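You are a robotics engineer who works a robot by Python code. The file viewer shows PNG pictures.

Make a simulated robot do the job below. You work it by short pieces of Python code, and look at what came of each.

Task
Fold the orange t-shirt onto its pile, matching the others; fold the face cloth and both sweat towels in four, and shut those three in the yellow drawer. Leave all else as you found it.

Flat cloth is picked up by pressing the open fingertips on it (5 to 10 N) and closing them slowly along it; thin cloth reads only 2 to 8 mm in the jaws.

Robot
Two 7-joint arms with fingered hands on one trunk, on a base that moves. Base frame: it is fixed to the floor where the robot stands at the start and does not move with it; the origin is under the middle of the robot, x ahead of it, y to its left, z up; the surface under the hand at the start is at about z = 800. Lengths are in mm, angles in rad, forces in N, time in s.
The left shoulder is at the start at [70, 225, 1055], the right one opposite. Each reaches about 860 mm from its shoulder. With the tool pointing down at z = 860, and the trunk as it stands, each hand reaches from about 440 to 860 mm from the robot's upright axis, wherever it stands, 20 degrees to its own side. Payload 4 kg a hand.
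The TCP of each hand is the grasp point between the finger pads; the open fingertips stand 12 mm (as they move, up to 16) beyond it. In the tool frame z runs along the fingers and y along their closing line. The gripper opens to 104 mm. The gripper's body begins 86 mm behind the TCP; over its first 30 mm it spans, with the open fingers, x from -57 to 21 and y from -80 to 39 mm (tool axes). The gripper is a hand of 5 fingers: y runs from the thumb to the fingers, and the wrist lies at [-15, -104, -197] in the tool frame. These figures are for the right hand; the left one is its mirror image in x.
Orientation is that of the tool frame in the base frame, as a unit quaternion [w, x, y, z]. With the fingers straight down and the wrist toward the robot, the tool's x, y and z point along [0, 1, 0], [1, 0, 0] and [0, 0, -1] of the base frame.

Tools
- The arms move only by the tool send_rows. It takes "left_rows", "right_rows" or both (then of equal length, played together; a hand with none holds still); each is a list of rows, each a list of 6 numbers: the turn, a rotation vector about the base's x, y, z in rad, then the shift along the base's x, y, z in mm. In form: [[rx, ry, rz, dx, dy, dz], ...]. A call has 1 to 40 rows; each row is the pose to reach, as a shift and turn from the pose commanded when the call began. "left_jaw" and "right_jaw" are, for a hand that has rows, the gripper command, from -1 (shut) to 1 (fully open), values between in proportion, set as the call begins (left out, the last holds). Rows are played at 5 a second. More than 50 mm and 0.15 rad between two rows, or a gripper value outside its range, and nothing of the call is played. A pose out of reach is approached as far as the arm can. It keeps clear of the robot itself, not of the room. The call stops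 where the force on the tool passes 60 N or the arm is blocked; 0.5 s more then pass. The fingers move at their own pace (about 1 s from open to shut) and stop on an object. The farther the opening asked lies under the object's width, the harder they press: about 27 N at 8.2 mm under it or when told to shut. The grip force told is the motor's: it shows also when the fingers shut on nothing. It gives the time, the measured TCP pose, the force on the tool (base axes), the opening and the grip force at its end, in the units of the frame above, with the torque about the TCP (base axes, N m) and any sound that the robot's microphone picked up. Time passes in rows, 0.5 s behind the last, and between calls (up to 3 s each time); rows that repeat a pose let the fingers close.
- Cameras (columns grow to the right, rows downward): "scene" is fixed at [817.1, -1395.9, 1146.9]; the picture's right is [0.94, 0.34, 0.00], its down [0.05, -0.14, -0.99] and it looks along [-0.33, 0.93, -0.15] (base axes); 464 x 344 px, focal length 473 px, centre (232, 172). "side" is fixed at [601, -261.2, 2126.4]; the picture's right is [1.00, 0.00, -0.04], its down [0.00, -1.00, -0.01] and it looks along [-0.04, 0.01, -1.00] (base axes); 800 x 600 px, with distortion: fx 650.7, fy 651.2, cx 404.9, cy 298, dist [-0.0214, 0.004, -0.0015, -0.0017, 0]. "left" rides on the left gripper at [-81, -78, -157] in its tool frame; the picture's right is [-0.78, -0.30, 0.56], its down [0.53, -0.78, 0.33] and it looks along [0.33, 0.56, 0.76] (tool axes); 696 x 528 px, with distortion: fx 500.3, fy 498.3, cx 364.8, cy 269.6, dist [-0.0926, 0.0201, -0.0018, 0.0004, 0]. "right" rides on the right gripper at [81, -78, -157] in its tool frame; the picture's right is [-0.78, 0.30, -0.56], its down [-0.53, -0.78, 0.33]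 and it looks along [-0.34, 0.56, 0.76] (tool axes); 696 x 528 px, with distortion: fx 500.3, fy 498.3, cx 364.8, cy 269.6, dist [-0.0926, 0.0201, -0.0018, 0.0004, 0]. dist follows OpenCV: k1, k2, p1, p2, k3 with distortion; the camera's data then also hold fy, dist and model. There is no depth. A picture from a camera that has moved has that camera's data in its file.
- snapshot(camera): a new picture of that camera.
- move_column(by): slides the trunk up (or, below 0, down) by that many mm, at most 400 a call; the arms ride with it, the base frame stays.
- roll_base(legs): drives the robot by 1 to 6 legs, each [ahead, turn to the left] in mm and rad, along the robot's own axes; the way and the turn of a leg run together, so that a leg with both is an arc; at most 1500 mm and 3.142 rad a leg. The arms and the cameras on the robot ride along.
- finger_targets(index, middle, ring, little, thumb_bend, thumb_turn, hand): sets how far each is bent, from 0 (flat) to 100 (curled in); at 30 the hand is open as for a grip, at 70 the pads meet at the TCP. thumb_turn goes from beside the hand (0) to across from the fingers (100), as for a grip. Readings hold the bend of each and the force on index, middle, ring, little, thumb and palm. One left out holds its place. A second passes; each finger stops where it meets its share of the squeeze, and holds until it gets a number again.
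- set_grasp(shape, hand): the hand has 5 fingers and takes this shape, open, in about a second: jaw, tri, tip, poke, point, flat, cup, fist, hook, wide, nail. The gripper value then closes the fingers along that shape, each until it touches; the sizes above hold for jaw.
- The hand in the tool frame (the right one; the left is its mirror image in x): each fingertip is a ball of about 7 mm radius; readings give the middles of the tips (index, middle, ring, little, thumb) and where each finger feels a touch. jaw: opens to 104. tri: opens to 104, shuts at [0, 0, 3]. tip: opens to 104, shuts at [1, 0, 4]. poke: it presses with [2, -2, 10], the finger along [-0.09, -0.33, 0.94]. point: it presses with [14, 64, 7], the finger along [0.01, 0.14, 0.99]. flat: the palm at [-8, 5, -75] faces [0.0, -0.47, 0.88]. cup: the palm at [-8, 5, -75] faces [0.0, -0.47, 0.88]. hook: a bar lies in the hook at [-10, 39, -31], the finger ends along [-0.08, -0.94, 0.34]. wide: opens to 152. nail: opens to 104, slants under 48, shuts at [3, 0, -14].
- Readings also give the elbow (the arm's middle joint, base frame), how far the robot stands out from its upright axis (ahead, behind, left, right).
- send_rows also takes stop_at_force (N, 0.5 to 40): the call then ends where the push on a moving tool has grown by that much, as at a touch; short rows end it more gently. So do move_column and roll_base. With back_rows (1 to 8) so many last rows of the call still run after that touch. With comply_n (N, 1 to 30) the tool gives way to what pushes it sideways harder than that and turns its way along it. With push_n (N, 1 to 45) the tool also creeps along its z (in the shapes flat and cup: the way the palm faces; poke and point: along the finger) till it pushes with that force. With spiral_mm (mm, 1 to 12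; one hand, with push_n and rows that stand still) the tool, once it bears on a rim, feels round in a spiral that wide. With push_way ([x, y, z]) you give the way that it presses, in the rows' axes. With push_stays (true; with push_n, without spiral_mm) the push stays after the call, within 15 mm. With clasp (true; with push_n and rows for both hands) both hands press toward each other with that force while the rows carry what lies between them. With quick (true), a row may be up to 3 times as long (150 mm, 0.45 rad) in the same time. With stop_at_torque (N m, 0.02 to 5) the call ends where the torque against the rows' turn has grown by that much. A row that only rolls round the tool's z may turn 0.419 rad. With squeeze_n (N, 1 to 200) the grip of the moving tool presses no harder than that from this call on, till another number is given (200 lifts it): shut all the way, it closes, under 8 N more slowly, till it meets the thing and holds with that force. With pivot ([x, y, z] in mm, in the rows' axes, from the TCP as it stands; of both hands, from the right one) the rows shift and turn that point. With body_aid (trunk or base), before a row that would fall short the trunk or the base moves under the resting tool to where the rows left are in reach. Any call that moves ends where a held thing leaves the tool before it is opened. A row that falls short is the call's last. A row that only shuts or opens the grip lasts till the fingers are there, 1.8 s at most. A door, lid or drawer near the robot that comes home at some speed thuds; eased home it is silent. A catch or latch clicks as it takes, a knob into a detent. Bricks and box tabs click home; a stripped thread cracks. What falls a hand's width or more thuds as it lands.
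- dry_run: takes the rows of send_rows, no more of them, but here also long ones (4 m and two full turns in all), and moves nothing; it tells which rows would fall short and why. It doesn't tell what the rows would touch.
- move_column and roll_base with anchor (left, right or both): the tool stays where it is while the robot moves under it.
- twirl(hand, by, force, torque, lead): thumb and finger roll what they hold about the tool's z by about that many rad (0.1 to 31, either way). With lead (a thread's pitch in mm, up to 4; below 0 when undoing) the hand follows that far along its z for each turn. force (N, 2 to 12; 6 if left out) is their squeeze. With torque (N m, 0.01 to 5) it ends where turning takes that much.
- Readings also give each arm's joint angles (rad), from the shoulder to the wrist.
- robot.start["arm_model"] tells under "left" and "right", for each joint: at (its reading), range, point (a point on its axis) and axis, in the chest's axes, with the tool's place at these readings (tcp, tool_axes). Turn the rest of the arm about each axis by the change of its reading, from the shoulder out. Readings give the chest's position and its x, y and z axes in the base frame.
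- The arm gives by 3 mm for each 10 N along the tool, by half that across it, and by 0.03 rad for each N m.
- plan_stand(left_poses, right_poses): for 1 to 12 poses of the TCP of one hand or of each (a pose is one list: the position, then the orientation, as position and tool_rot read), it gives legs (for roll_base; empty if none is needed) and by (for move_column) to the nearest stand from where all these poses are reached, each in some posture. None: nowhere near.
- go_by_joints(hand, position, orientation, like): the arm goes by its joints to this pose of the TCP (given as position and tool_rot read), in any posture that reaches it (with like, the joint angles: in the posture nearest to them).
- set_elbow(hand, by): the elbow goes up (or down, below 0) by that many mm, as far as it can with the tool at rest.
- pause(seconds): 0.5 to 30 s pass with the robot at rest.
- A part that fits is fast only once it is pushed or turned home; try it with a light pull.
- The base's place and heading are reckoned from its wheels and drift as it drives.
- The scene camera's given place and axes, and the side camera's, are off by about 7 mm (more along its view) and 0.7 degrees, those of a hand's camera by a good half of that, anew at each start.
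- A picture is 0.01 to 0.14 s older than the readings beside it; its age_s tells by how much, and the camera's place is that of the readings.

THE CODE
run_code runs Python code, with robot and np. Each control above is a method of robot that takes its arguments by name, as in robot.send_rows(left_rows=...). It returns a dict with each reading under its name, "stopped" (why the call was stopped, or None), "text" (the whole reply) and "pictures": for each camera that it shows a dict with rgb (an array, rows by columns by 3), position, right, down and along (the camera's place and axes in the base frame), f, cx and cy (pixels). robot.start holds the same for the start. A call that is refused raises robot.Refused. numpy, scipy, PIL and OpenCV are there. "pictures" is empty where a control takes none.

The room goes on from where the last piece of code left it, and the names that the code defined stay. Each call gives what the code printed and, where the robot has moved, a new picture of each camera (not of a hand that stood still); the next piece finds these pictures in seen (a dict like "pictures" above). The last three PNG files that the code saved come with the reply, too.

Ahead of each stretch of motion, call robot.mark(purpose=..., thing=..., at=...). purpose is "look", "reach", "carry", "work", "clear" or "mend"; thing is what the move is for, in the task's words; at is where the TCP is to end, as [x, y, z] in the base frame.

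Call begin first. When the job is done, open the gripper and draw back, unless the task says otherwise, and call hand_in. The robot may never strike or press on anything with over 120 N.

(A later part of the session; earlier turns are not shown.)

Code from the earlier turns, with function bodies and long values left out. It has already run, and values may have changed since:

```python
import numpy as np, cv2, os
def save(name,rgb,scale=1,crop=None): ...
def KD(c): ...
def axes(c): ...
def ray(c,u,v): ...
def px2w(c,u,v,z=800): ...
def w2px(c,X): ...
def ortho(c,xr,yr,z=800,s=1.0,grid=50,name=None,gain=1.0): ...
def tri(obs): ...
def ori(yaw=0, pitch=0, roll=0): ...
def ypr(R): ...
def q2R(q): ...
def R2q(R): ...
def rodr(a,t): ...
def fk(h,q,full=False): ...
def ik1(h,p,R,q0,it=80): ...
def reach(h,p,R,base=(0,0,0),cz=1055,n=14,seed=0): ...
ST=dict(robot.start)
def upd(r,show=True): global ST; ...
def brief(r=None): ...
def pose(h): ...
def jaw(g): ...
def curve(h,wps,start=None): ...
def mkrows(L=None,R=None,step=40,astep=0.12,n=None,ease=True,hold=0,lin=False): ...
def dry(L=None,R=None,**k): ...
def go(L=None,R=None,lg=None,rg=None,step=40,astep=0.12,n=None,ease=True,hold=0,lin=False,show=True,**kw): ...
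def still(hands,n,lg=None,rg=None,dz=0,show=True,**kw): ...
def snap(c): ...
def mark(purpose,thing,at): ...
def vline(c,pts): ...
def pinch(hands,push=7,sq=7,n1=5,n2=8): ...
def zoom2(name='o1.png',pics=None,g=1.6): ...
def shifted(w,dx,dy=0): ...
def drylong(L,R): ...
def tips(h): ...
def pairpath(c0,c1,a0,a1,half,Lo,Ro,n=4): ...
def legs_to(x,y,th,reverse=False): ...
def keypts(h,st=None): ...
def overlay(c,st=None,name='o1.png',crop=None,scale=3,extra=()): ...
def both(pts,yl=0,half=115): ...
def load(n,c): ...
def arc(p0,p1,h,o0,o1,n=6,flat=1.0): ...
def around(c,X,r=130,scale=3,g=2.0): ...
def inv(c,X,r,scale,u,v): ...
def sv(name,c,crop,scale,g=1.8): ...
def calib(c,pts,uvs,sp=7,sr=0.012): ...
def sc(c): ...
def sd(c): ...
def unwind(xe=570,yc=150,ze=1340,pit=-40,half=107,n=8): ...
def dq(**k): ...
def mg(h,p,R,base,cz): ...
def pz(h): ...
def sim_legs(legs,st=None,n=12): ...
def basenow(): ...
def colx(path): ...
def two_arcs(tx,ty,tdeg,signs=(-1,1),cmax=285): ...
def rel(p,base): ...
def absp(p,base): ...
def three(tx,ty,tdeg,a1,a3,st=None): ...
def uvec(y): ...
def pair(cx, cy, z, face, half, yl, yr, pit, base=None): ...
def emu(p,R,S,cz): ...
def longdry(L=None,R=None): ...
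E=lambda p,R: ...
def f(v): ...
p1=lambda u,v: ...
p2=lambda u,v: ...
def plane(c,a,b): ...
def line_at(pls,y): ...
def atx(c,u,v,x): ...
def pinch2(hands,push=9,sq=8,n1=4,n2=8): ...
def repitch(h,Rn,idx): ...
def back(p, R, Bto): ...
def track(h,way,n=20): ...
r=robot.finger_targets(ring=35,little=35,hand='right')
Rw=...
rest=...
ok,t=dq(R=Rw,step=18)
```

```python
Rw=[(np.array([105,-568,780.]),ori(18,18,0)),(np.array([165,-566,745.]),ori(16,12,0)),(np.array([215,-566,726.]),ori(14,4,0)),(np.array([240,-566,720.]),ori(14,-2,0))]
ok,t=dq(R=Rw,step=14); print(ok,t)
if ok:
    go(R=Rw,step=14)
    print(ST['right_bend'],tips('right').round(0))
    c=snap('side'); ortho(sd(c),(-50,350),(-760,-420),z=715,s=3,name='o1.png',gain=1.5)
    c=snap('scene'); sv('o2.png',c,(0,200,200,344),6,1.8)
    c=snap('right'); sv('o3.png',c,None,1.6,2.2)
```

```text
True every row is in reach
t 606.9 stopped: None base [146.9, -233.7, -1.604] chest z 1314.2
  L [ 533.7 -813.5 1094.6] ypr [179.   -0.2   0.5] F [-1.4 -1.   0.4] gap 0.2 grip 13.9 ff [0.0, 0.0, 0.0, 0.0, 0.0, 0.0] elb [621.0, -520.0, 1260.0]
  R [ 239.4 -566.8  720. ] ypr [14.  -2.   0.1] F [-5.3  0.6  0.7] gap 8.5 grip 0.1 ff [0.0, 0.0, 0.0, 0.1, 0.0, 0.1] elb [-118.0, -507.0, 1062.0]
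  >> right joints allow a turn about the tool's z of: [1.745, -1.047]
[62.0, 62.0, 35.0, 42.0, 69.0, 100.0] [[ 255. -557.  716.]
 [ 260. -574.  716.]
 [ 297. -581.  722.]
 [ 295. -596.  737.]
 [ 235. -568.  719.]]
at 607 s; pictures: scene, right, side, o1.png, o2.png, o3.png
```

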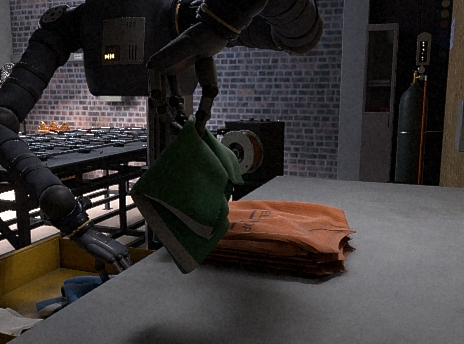

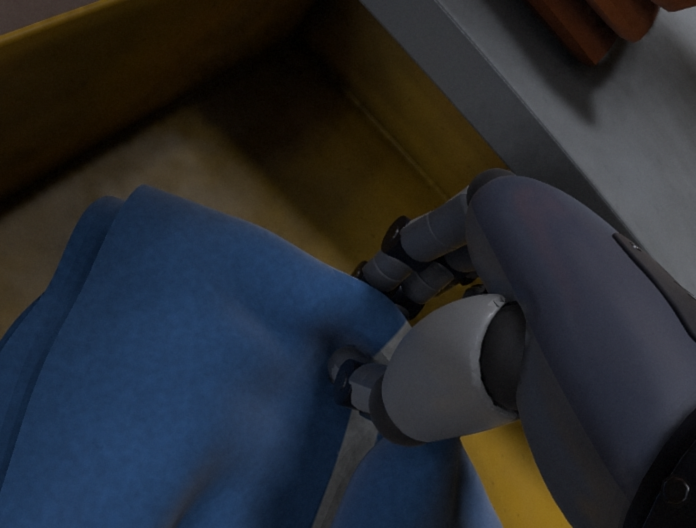

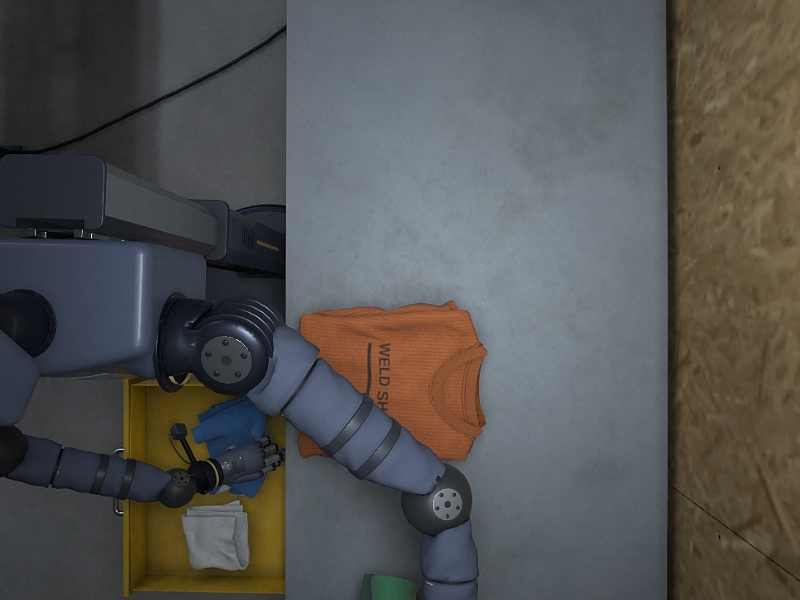

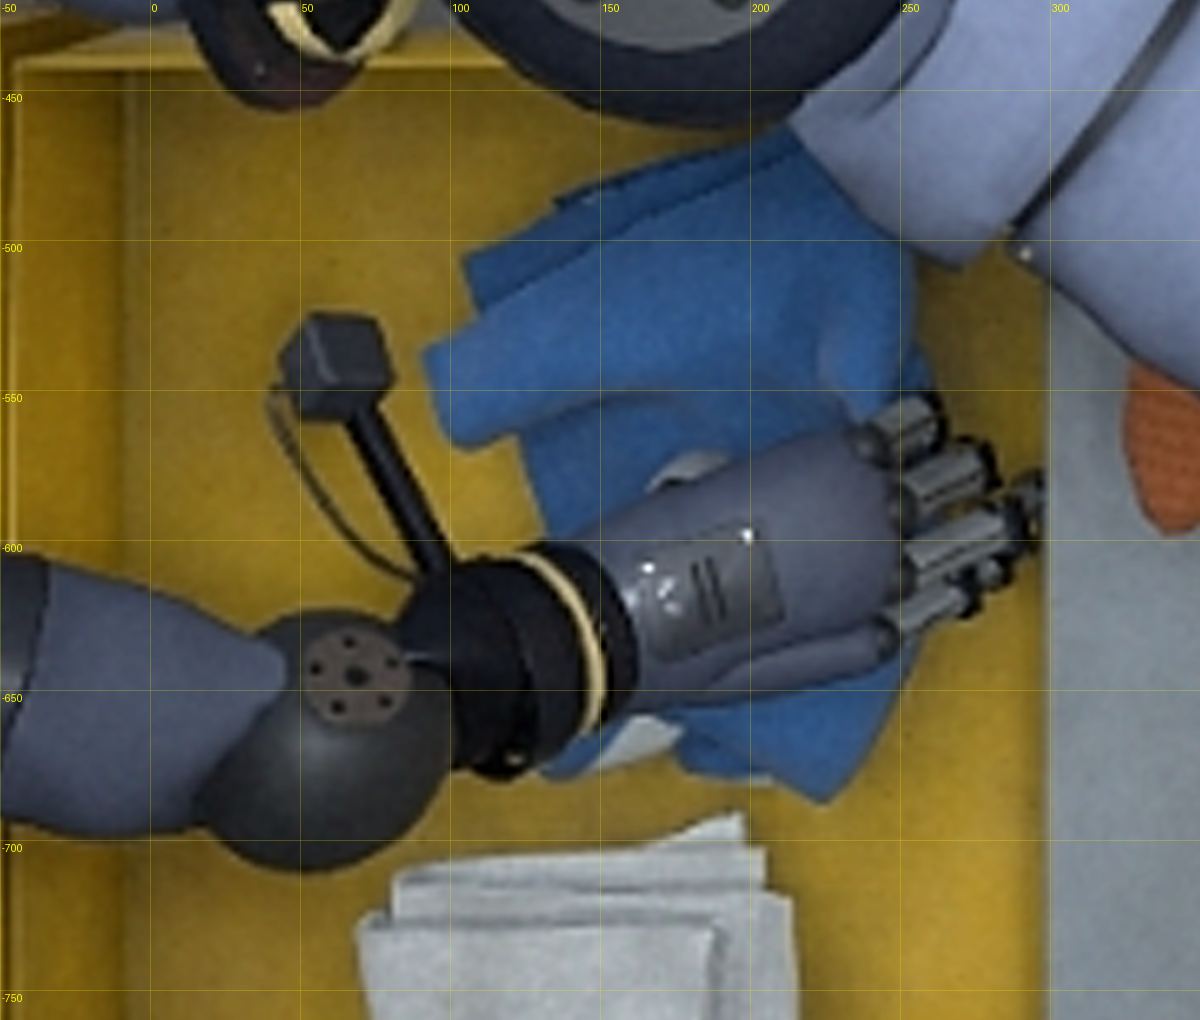

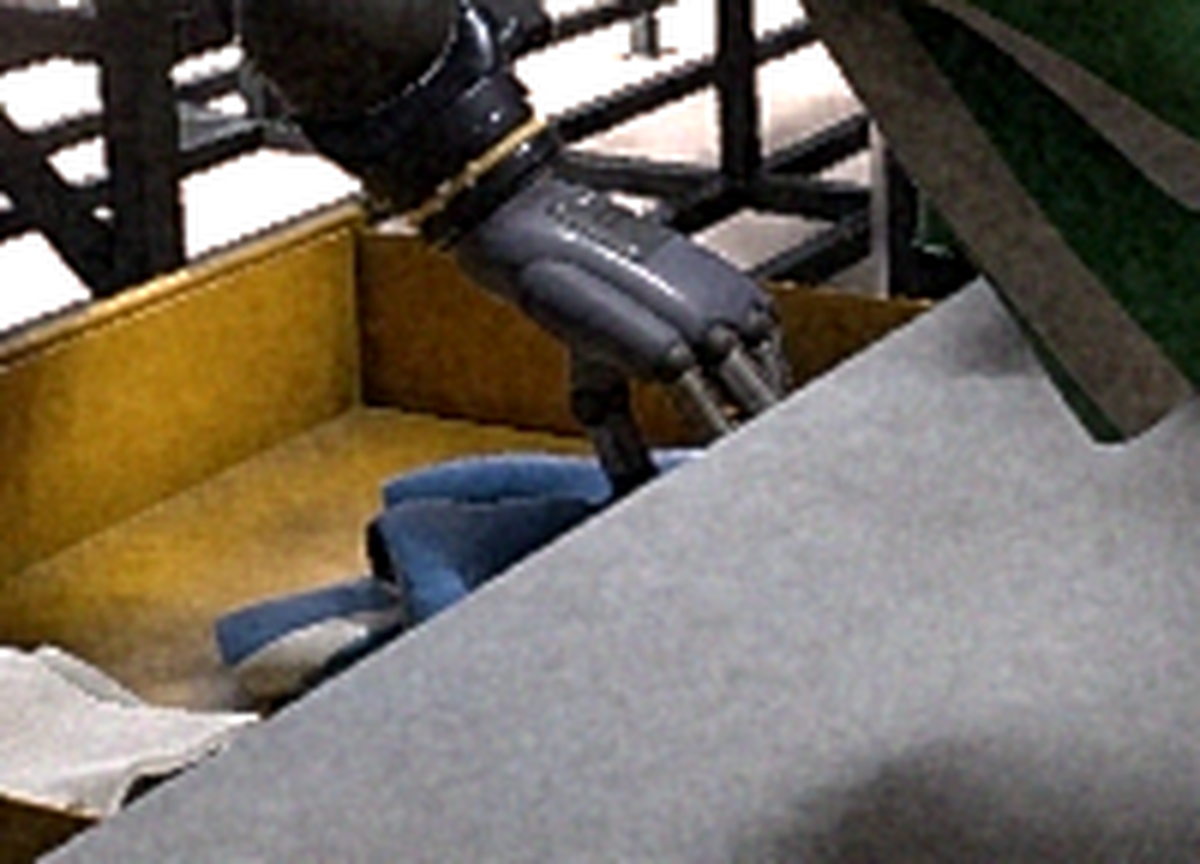

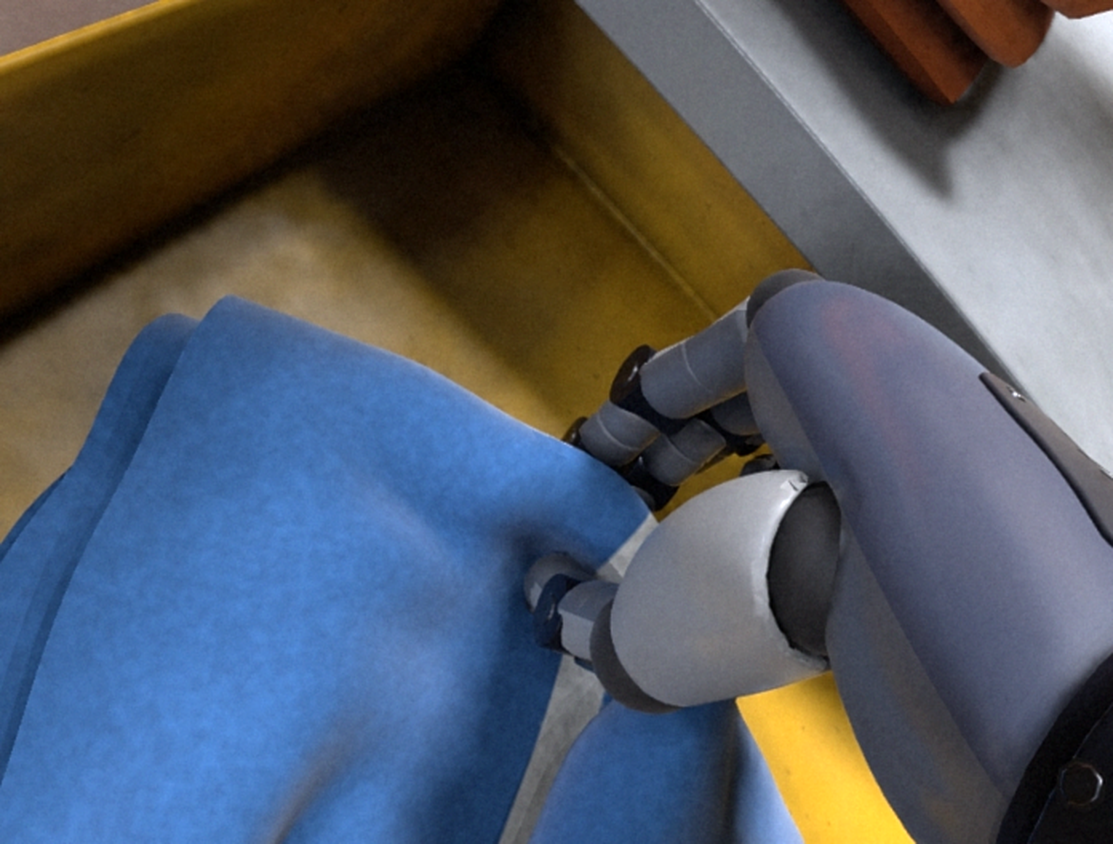

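```python
p,R_=pose('right')
mark('clear','blue sweat towel',(60,-640,900))
go(R=[(p+[0,0,2],R_),(p+[-2,0,8],R_)],n=3,rg=44,ease=False,show=False)
p,R_=pose('right')
Rw=[(p+[-10,0,70],R_),(np.array([130,-590,850.]),ori(8,-5,0)),(np.array([0,-600,870.]),ori(0,-15,0))]
ok,t=dq(R=Rw,step=30); print(ok,t)
if ok:
    go(R=Rw,step=30)
    c=snap('side'); SD6=c; ortho(sd(c),(-50,350),(-760,-420),z=715,s=3,name='o1.png',gain=1.5)
    c=snap('scene'); SC6=c; sv('o2.png',c,(0,230,170,344),7,1.8)
    c=snap('right'); R6=c; sv('o3.png',c,(0,0,500,400),2.4,2.2)
```

```text
True every row is in reach
t 611.2 stopped: None base [146.9, -233.7, -1.604] chest z 1314.7
  L [ 533.4 -813.4 1094.7] ypr [179.   -0.2   0.5] F [-1.6 -2.1  1.3] gap 0.2 grip 14.4 ff [0.0, 0.0, 0.1, 0.0, 0.0, 0.1] elb [621.0, -520.0, 1260.0]
  R [  -0.4 -600.2  870.4] ypr [  0. -15.   0.] F [-1.   2.  -0.8] gap 44.2 grip 0.1 ff [0.0, 0.0, 0.1, 0.0, 0.0, 0.1] elb [-350.0, -417.0, 1169.0]
  >> right joints allow a turn about the tool's z of: [0.349, -3.491]
at 612 s; pictures: scene, right, side, o1.png, o2.png, o3.png
```

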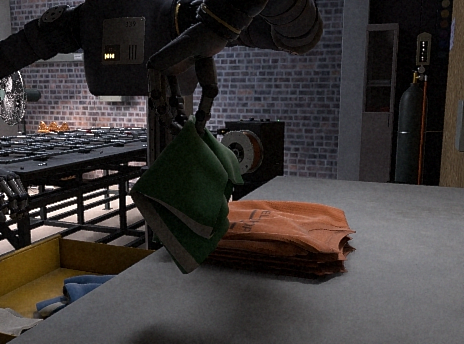

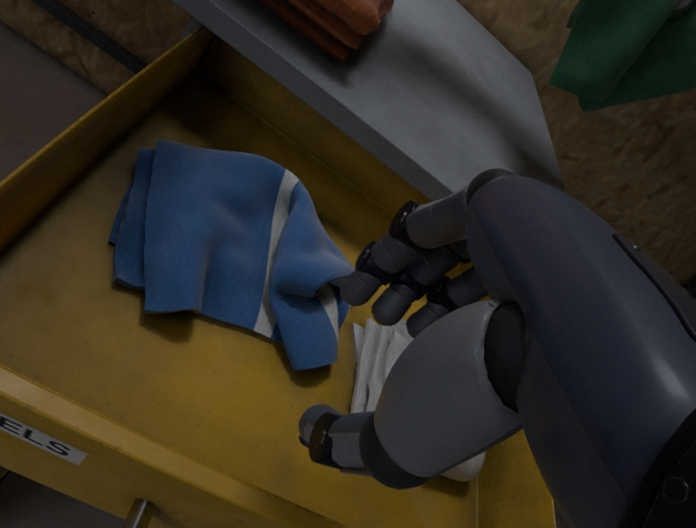

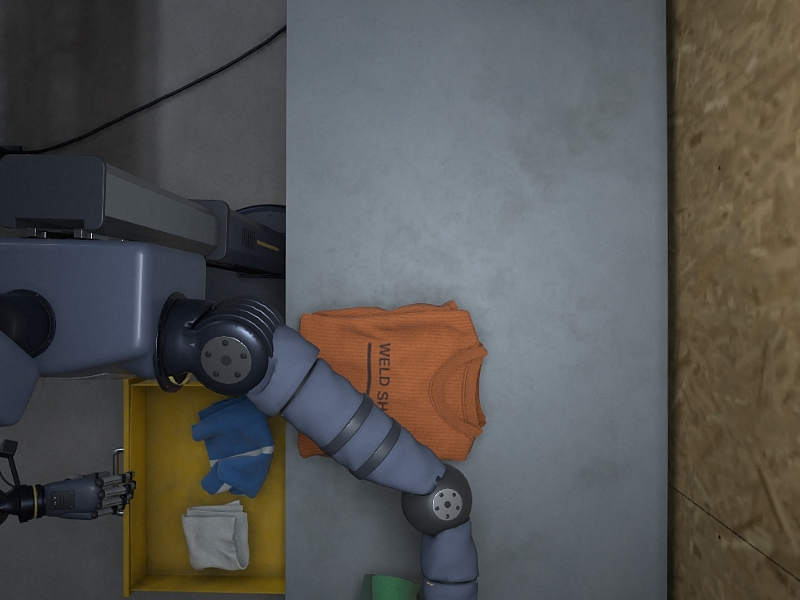

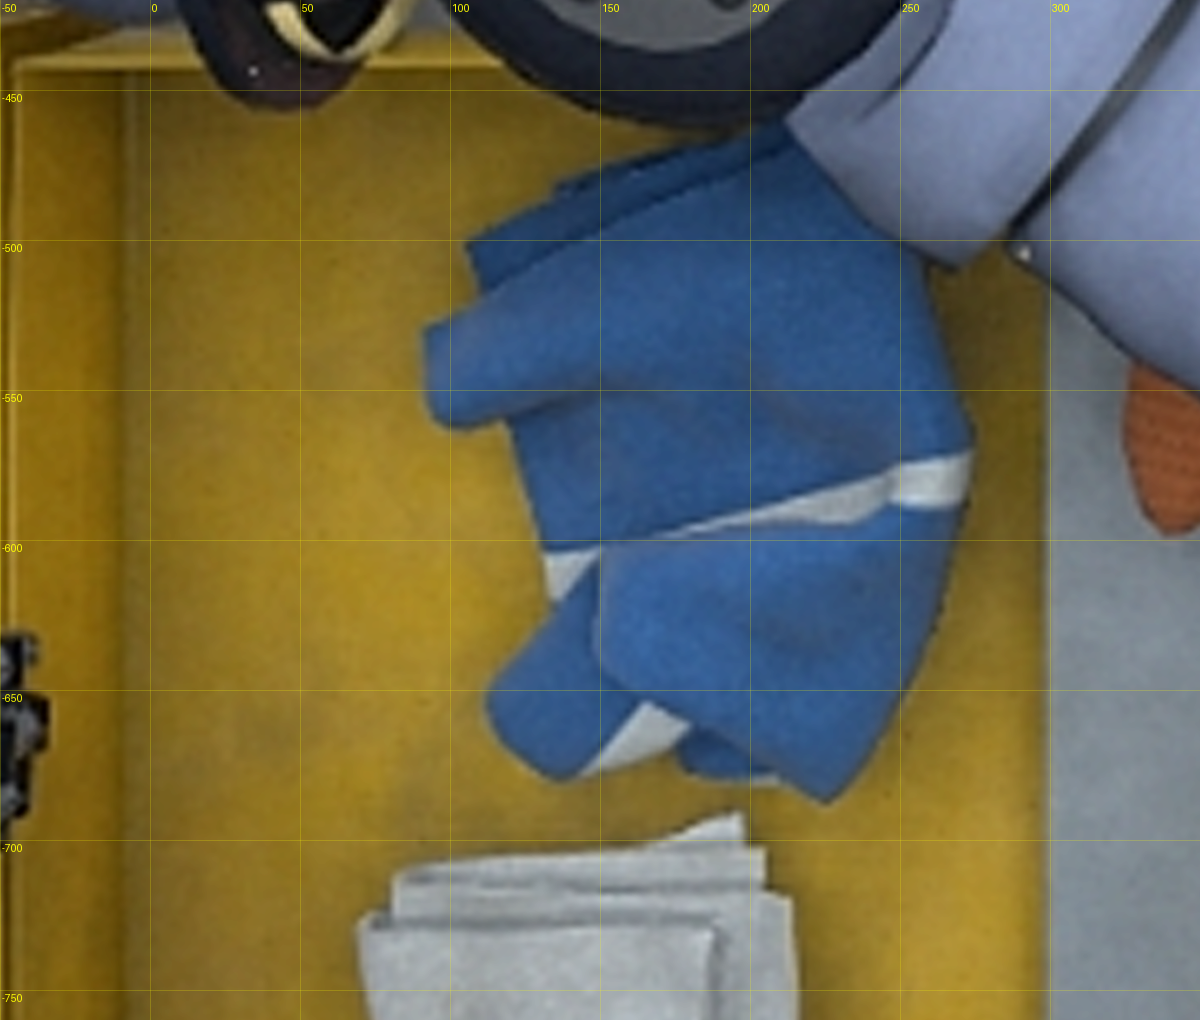

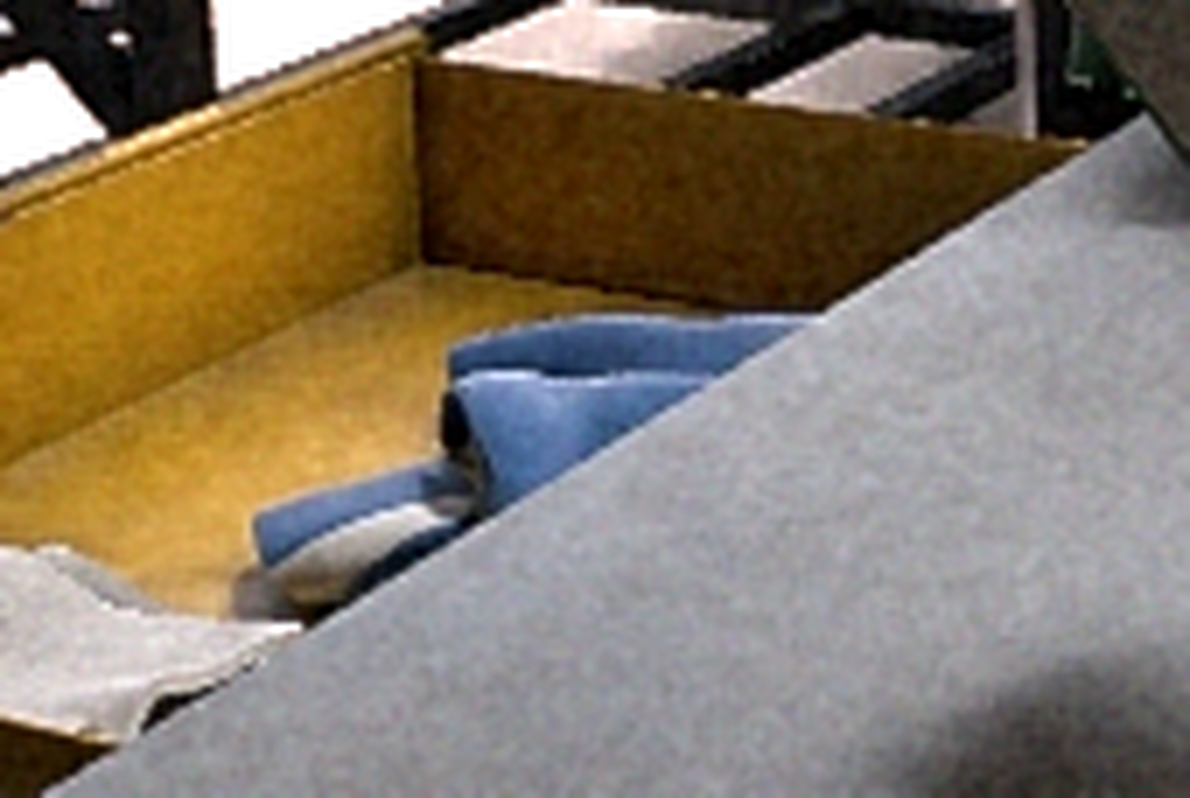

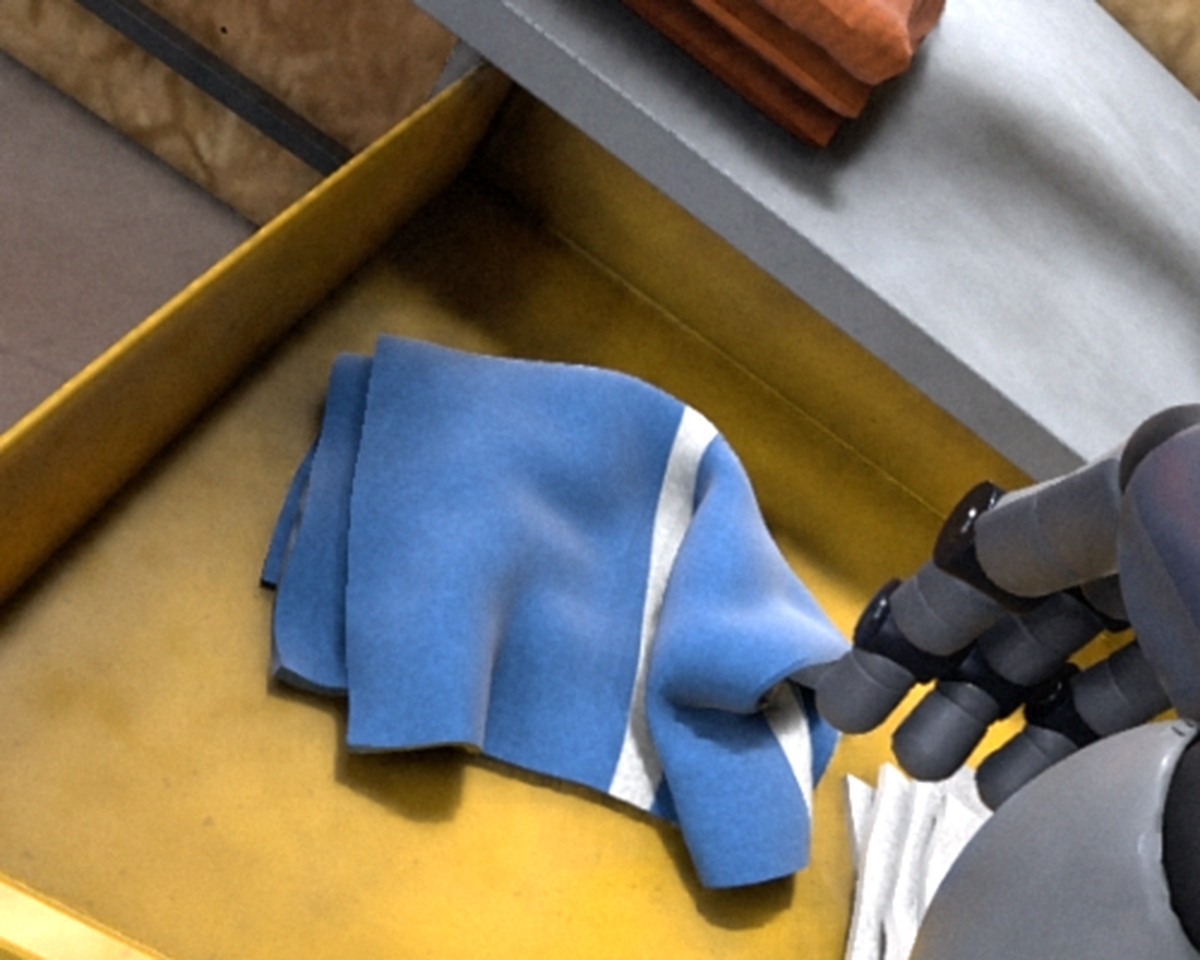

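```python
b=basenow(); S=(b[0],b[1],np.degrees(b[2]))
for cz in (1234,):
    E=lambda p,R: emu(np.array(p,float),R,S,cz)
    Lpark=[((330,-750,1000),ori(180,-15,0)),((285,-745,935),ori(180,-25,0)),((330,-745,882),ori(180,-28,0)),((390,-745,843),ori(180,-25,0)),((455,-745,822),ori(180,-15,0))]
    print('park',longdry(L=[E(*w) for w in Lpark]))
    Lw=[((300,-700,880),ori(170,-3,0)),((226,-652,760),ori(165,-7,0)),((226,-652,706),ori(165,-7,0)),((170,-665,800),ori(175,0,0)),((120,-670,865),ori(180,0,0)),((10,-670,830),ori(180,0,0)),((120,-670,712),ori(180,0,0))]
    Rw=[((100,-520,860),ori(10,0,0)),((220,-500,760),ori(20,7,0)),((220,-500,706),ori(20,7,0)),((170,-485,800),ori(5,0,0)),((120,-480,865),ori(0,0,0)),((10,-480,830),ori(0,0,0)),((120,-480,712),ori(0,0,0))]
    print('blue',longdry(L=[E(*w) for w in Lw],R=[E(*w) for w in Rw]))
    Lw=[((430,-830,900),ori(170,-3,0)),((430,-830,817),ori(165,-7,0)),((390,-840,970),ori(180,0,0)),((275,-670,940),ori(180,0,0)),((275,-670,825),ori(180,0,0)),((165,-670,712),ori(180,0,0))]
    Rw=[((420,-660,900),ori(10,0,0)),((430,-660,817),ori(20,7,0)),((390,-650,970),ori(0,0,0)),((275,-480,940),ori(0,0,0)),((275,-480,825),ori(0,0,0)),((165,-480,712),ori(0,0,0))]
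    print('green',longdry(L=[E(*w) for w in Lw],R=[E(*w) for w in Rw]))
```

```text
park every row is in reach
blue every row is in reach
green right hand would fall short: row 2, 3 (row 2: the arm would meet the robot's body; short by 65.0 mm and 0.157 rad; another posture of the arm reaches the last pose; with body_aid the robot looks for a place from which the rows are in reach)
at 612 s; pictures: scene, side
```

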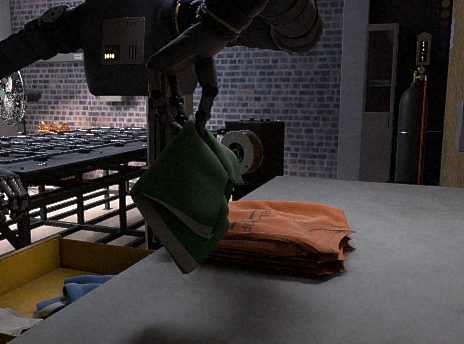

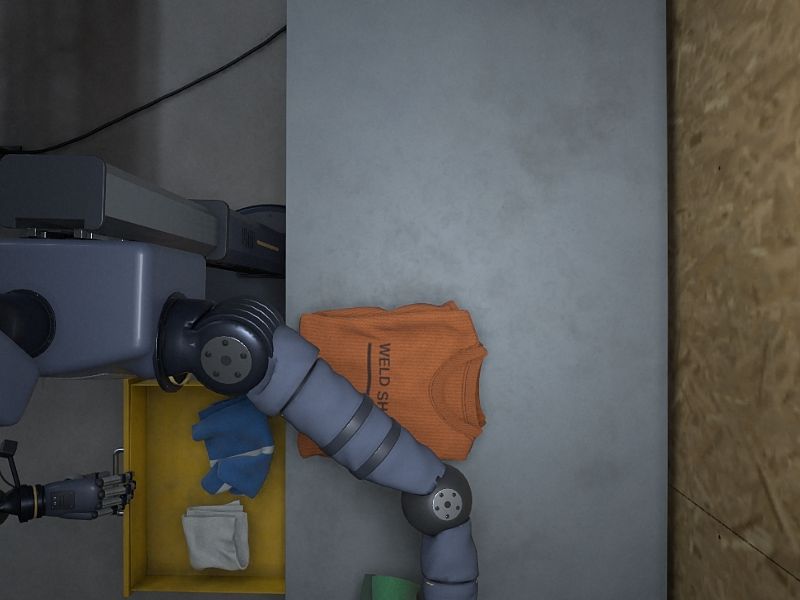

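```python
mark('mend','green sweat towel',(450,-745,822))
r=robot.move_column(by=-80,anchor='right'); upd(r)
A=lambda *p: np.array(p,float)
Lw=[(A(400,-770,1012),ori(180,-8,0)),(A(305,-748,990),ori(180,-20,0)),(A(285,-745,935),ori(180,-26,0)),(A(325,-745,882),ori(180,-28,0)),(A(380,-745,846),ori(180,-25,0)),(A(435,-745,828),ori(180,-15,0))]
ok,t=dq(L=Lw,step=18); print(ok,t)
if ok and ST['stopped'] is None:
    go(L=Lw,step=18)
    print(tips('left').round(0))
    c=snap('side'); ortho(sd(c),(230,630),(-900,-560),z=820,s=3,name='o1.png',gain=1.5)
    c=snap('scene'); sv('o2.png',c,(20,200,220,344),6,1.8)
    c=snap('right'); sv('o3.png',c,(300,0,696,300),3,2.2)
```

```text
t 613.5 stopped: None base [146.9, -233.7, -1.604] chest z 1234.7
  L [ 533.9 -813.4 1015.2] ypr [179.   -0.2   0.5] F [-3.3 -1.3  0.1] gap 0.2 grip 14.7 ff [0.0, 0.0, 0.0, 0.0, 0.1, 0.1] elb [621.0, -520.0, 1179.0]
  R [  -0.1 -600.6  871.2] ypr [  0.  -14.8   0. ] F [-3.8  1.6 -1.6] gap 44.2 grip 0.2 ff [0.0, 0.1, 0.0, 0.0, 0.1, 0.0] elb [-369.0, -414.0, 1128.0]
True every row is in reach
t 620.6 stopped: None base [146.9, -233.7, -1.604] chest z 1235.5
  L [ 433.5 -744.7  829.8] ypr [179.8 -15.1   0. ] F [-5.  -2.1  4.6] gap 0.0 grip 13.2 ff [0.1, 0.1, 0.1, 0.1, 0.0, 0.0] elb [621.0, -466.0, 1085.0]
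  R [  -0.6 -600.2  870.2] ypr [  0. -15.   0.] F [-2.8  1.   0.2] gap 44.2 grip 0.1 ff [0.0, 0.1, 0.0, 0.0, 0.1, 0.0] elb [-369.0, -414.0, 1128.0]
  >> left joints allow a turn about the tool's z of: [1.745, -0.873]
[[ 431. -740.  826.]
 [ 432. -756.  826.]
 [ 433. -772.  830.]
 [ 434. -787.  841.]
 [ 451. -740.  821.]]
at 621 s; pictures: scene, left, side, o1.png, o2.png, o3.png
```

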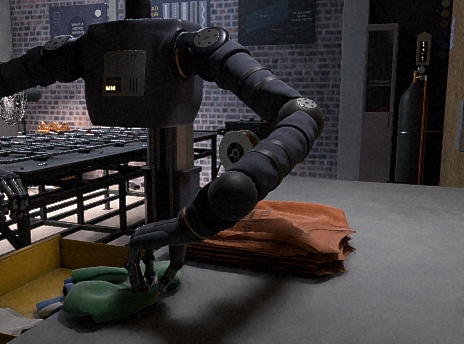

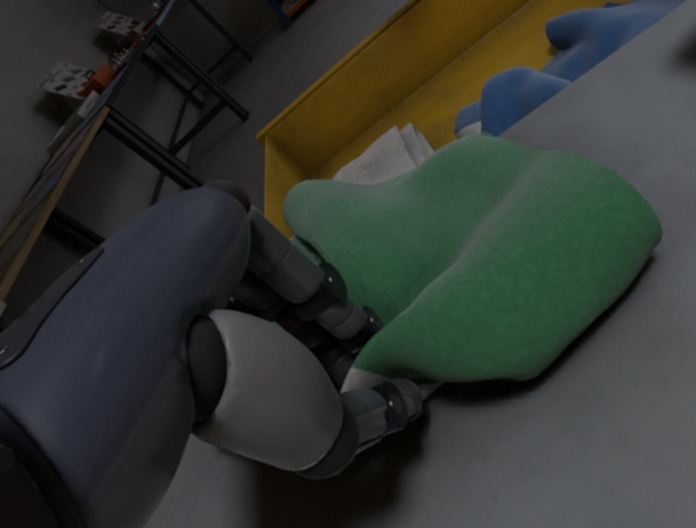

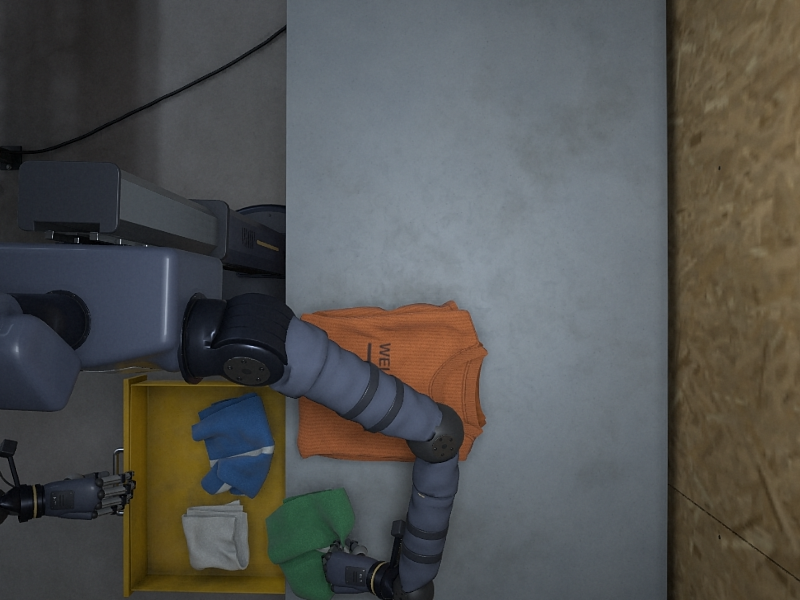

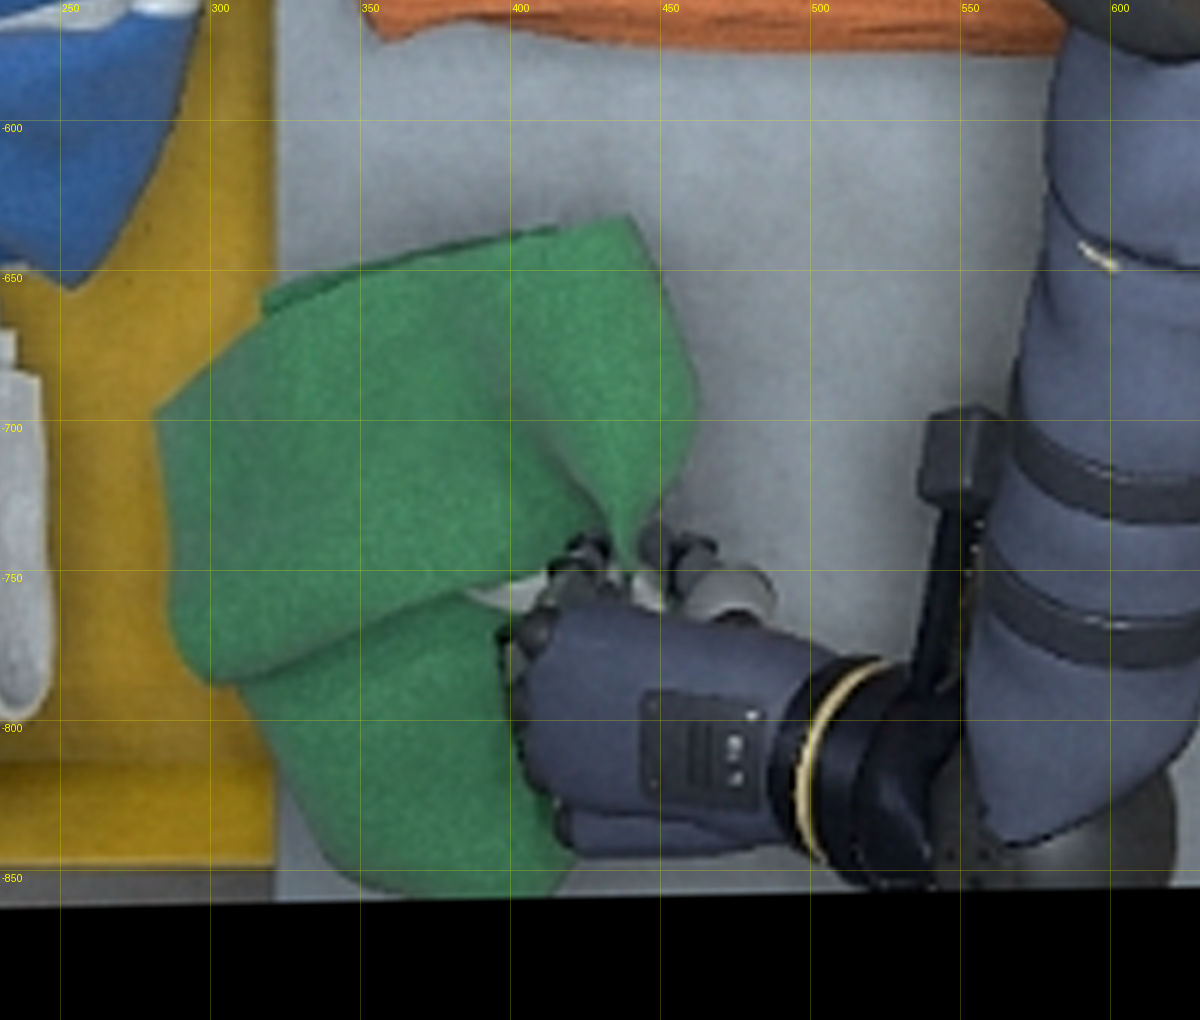

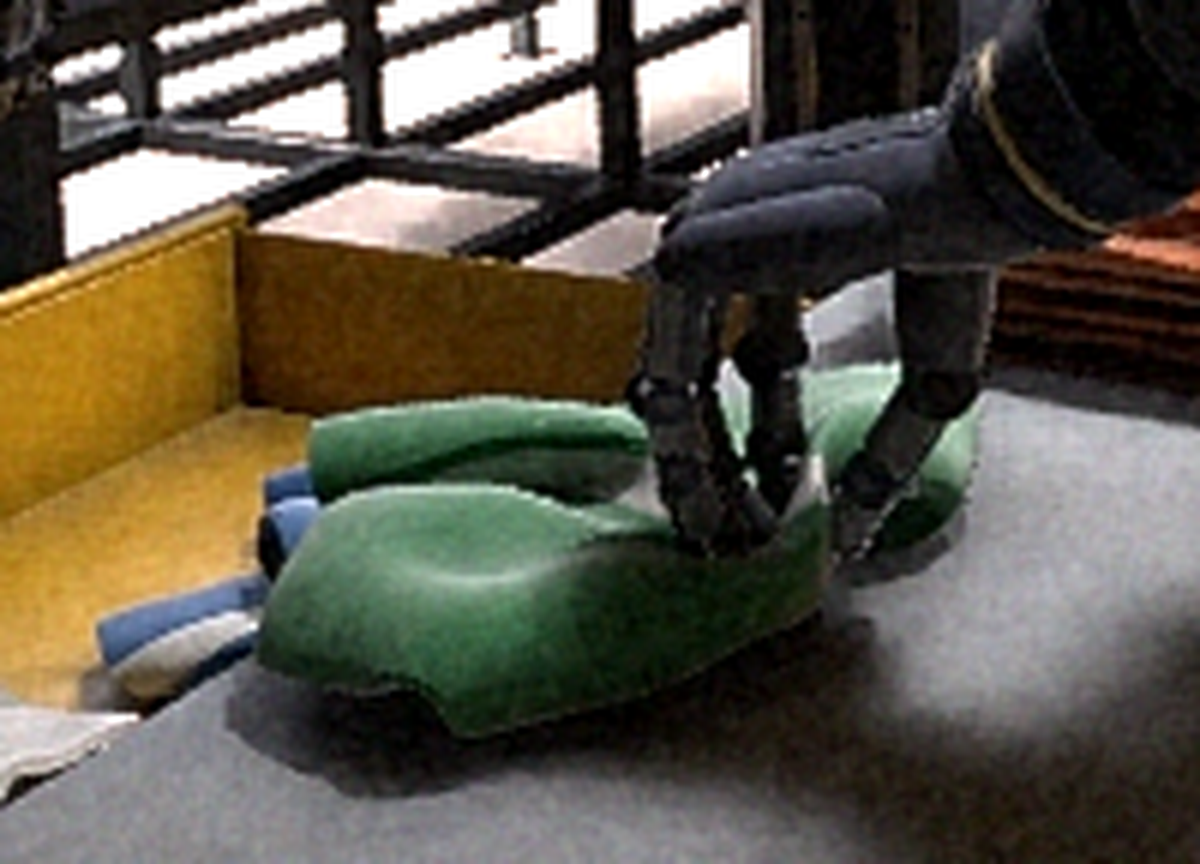

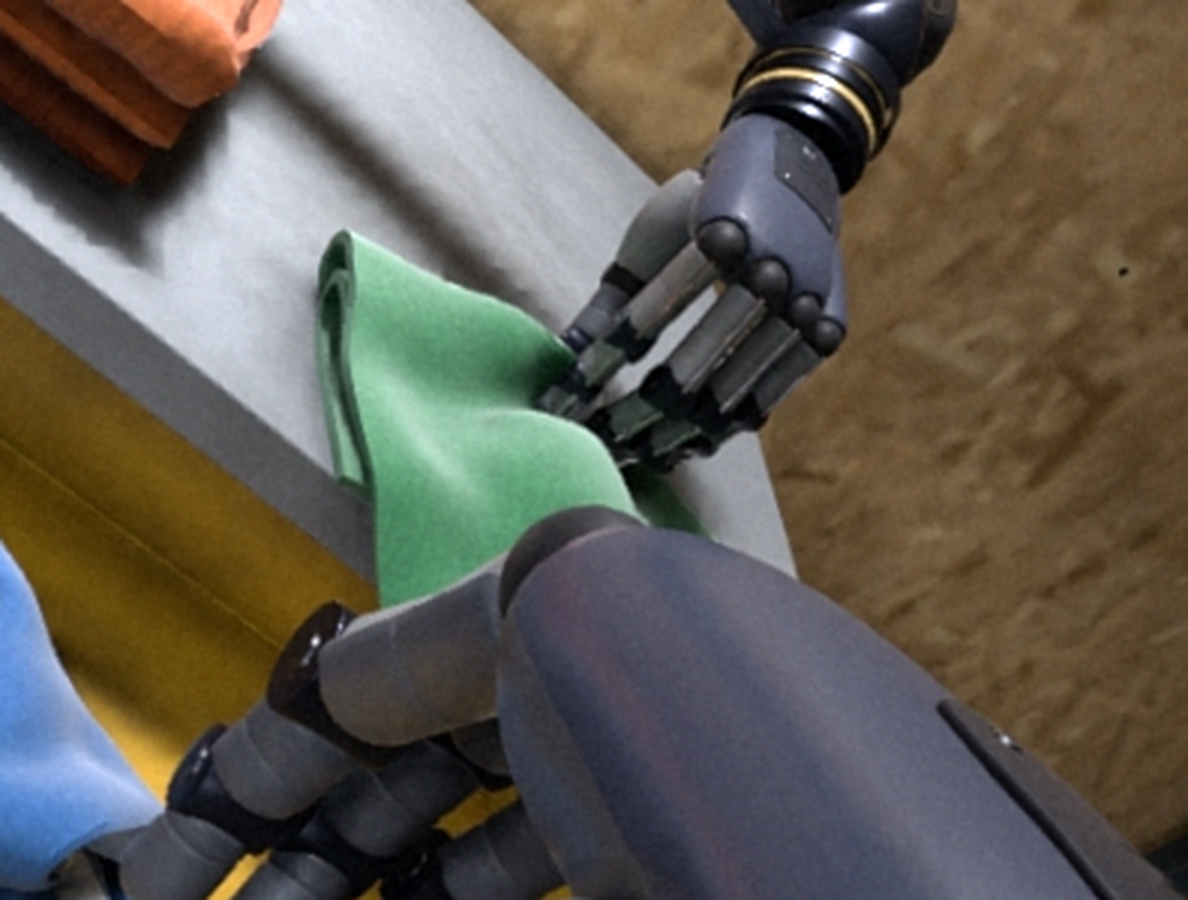

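```python
go(L=[(A(466,-745,831),ori(180,-12,0))],step=12,show=False)
p,R_=pose('left')
mark('clear','green sweat towel',p+[0,0,90])
go(L=[(p+[0,0,2],R_),(p+[0,0,9],R_)],n=3,lg=44,ease=False,show=False)
p,R_=pose('left')
Lw=[(p+[0,0,60],R_),(A(400,-720,925),ori(176,-8,0)),(A(280,-675,915),ori(170,-5,0))]
Rw=[(A(20,-590,872),ori(2,-12,0)),(A(70,-550,868),ori(6,-6,0)),(A(130,-510,850),ori(12,0,0))]
ok,t=dq(L=Lw,R=Rw,step=28); print(ok,t)
if ok:
    mark('mend','blue sweat towel',(226,-652,706))
    go(L=Lw,R=Rw,step=28,lg=48,rg=48)
    SD7=snap('side'); L7=snap('left'); R7=snap('right'); SC7=snap('scene')
    ortho(R7,(60,340),(-720,-420),z=705,s=3.5,name='o1.png',gain=2.2,grid=20)
    ortho(L7,(60,340),(-720,-420),z=705,s=3.5,name='o2.png',gain=2.2,grid=20)
    sv('o3.png',SC7,(20,200,220,344),6,1.8)
```

```text
True every row is in reach
t 626.7 stopped: None base [146.9, -233.7, -1.604] chest z 1234.7
  L [ 279.8 -674.3  915.3] ypr [170.   -4.9   0.3] F [ 0.  -0.2  1.4] gap 47.5 grip 0.1 ff [0.1, 0.0, 0.1, 0.0, 0.0, 0.1] elb [618.0, -491.0, 1109.0]
  R [ 129.8 -509.9  850.3] ypr [12.  -0.1  0.1] F [-4.4  0.7  0.2] gap 47.2 grip 0.1 ff [0.0, 0.0, 0.0, 0.0, 0.1, 0.0] elb [-277.0, -508.0, 1075.0]
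  >> left joints allow a turn about the tool's z of: [2.618, -3.316] | right joints allow a turn about the tool's z of: [1.396, -3.665]
at 627 s; pictures: scene, right, left, side, o1.png, o2.png, o3.png
```

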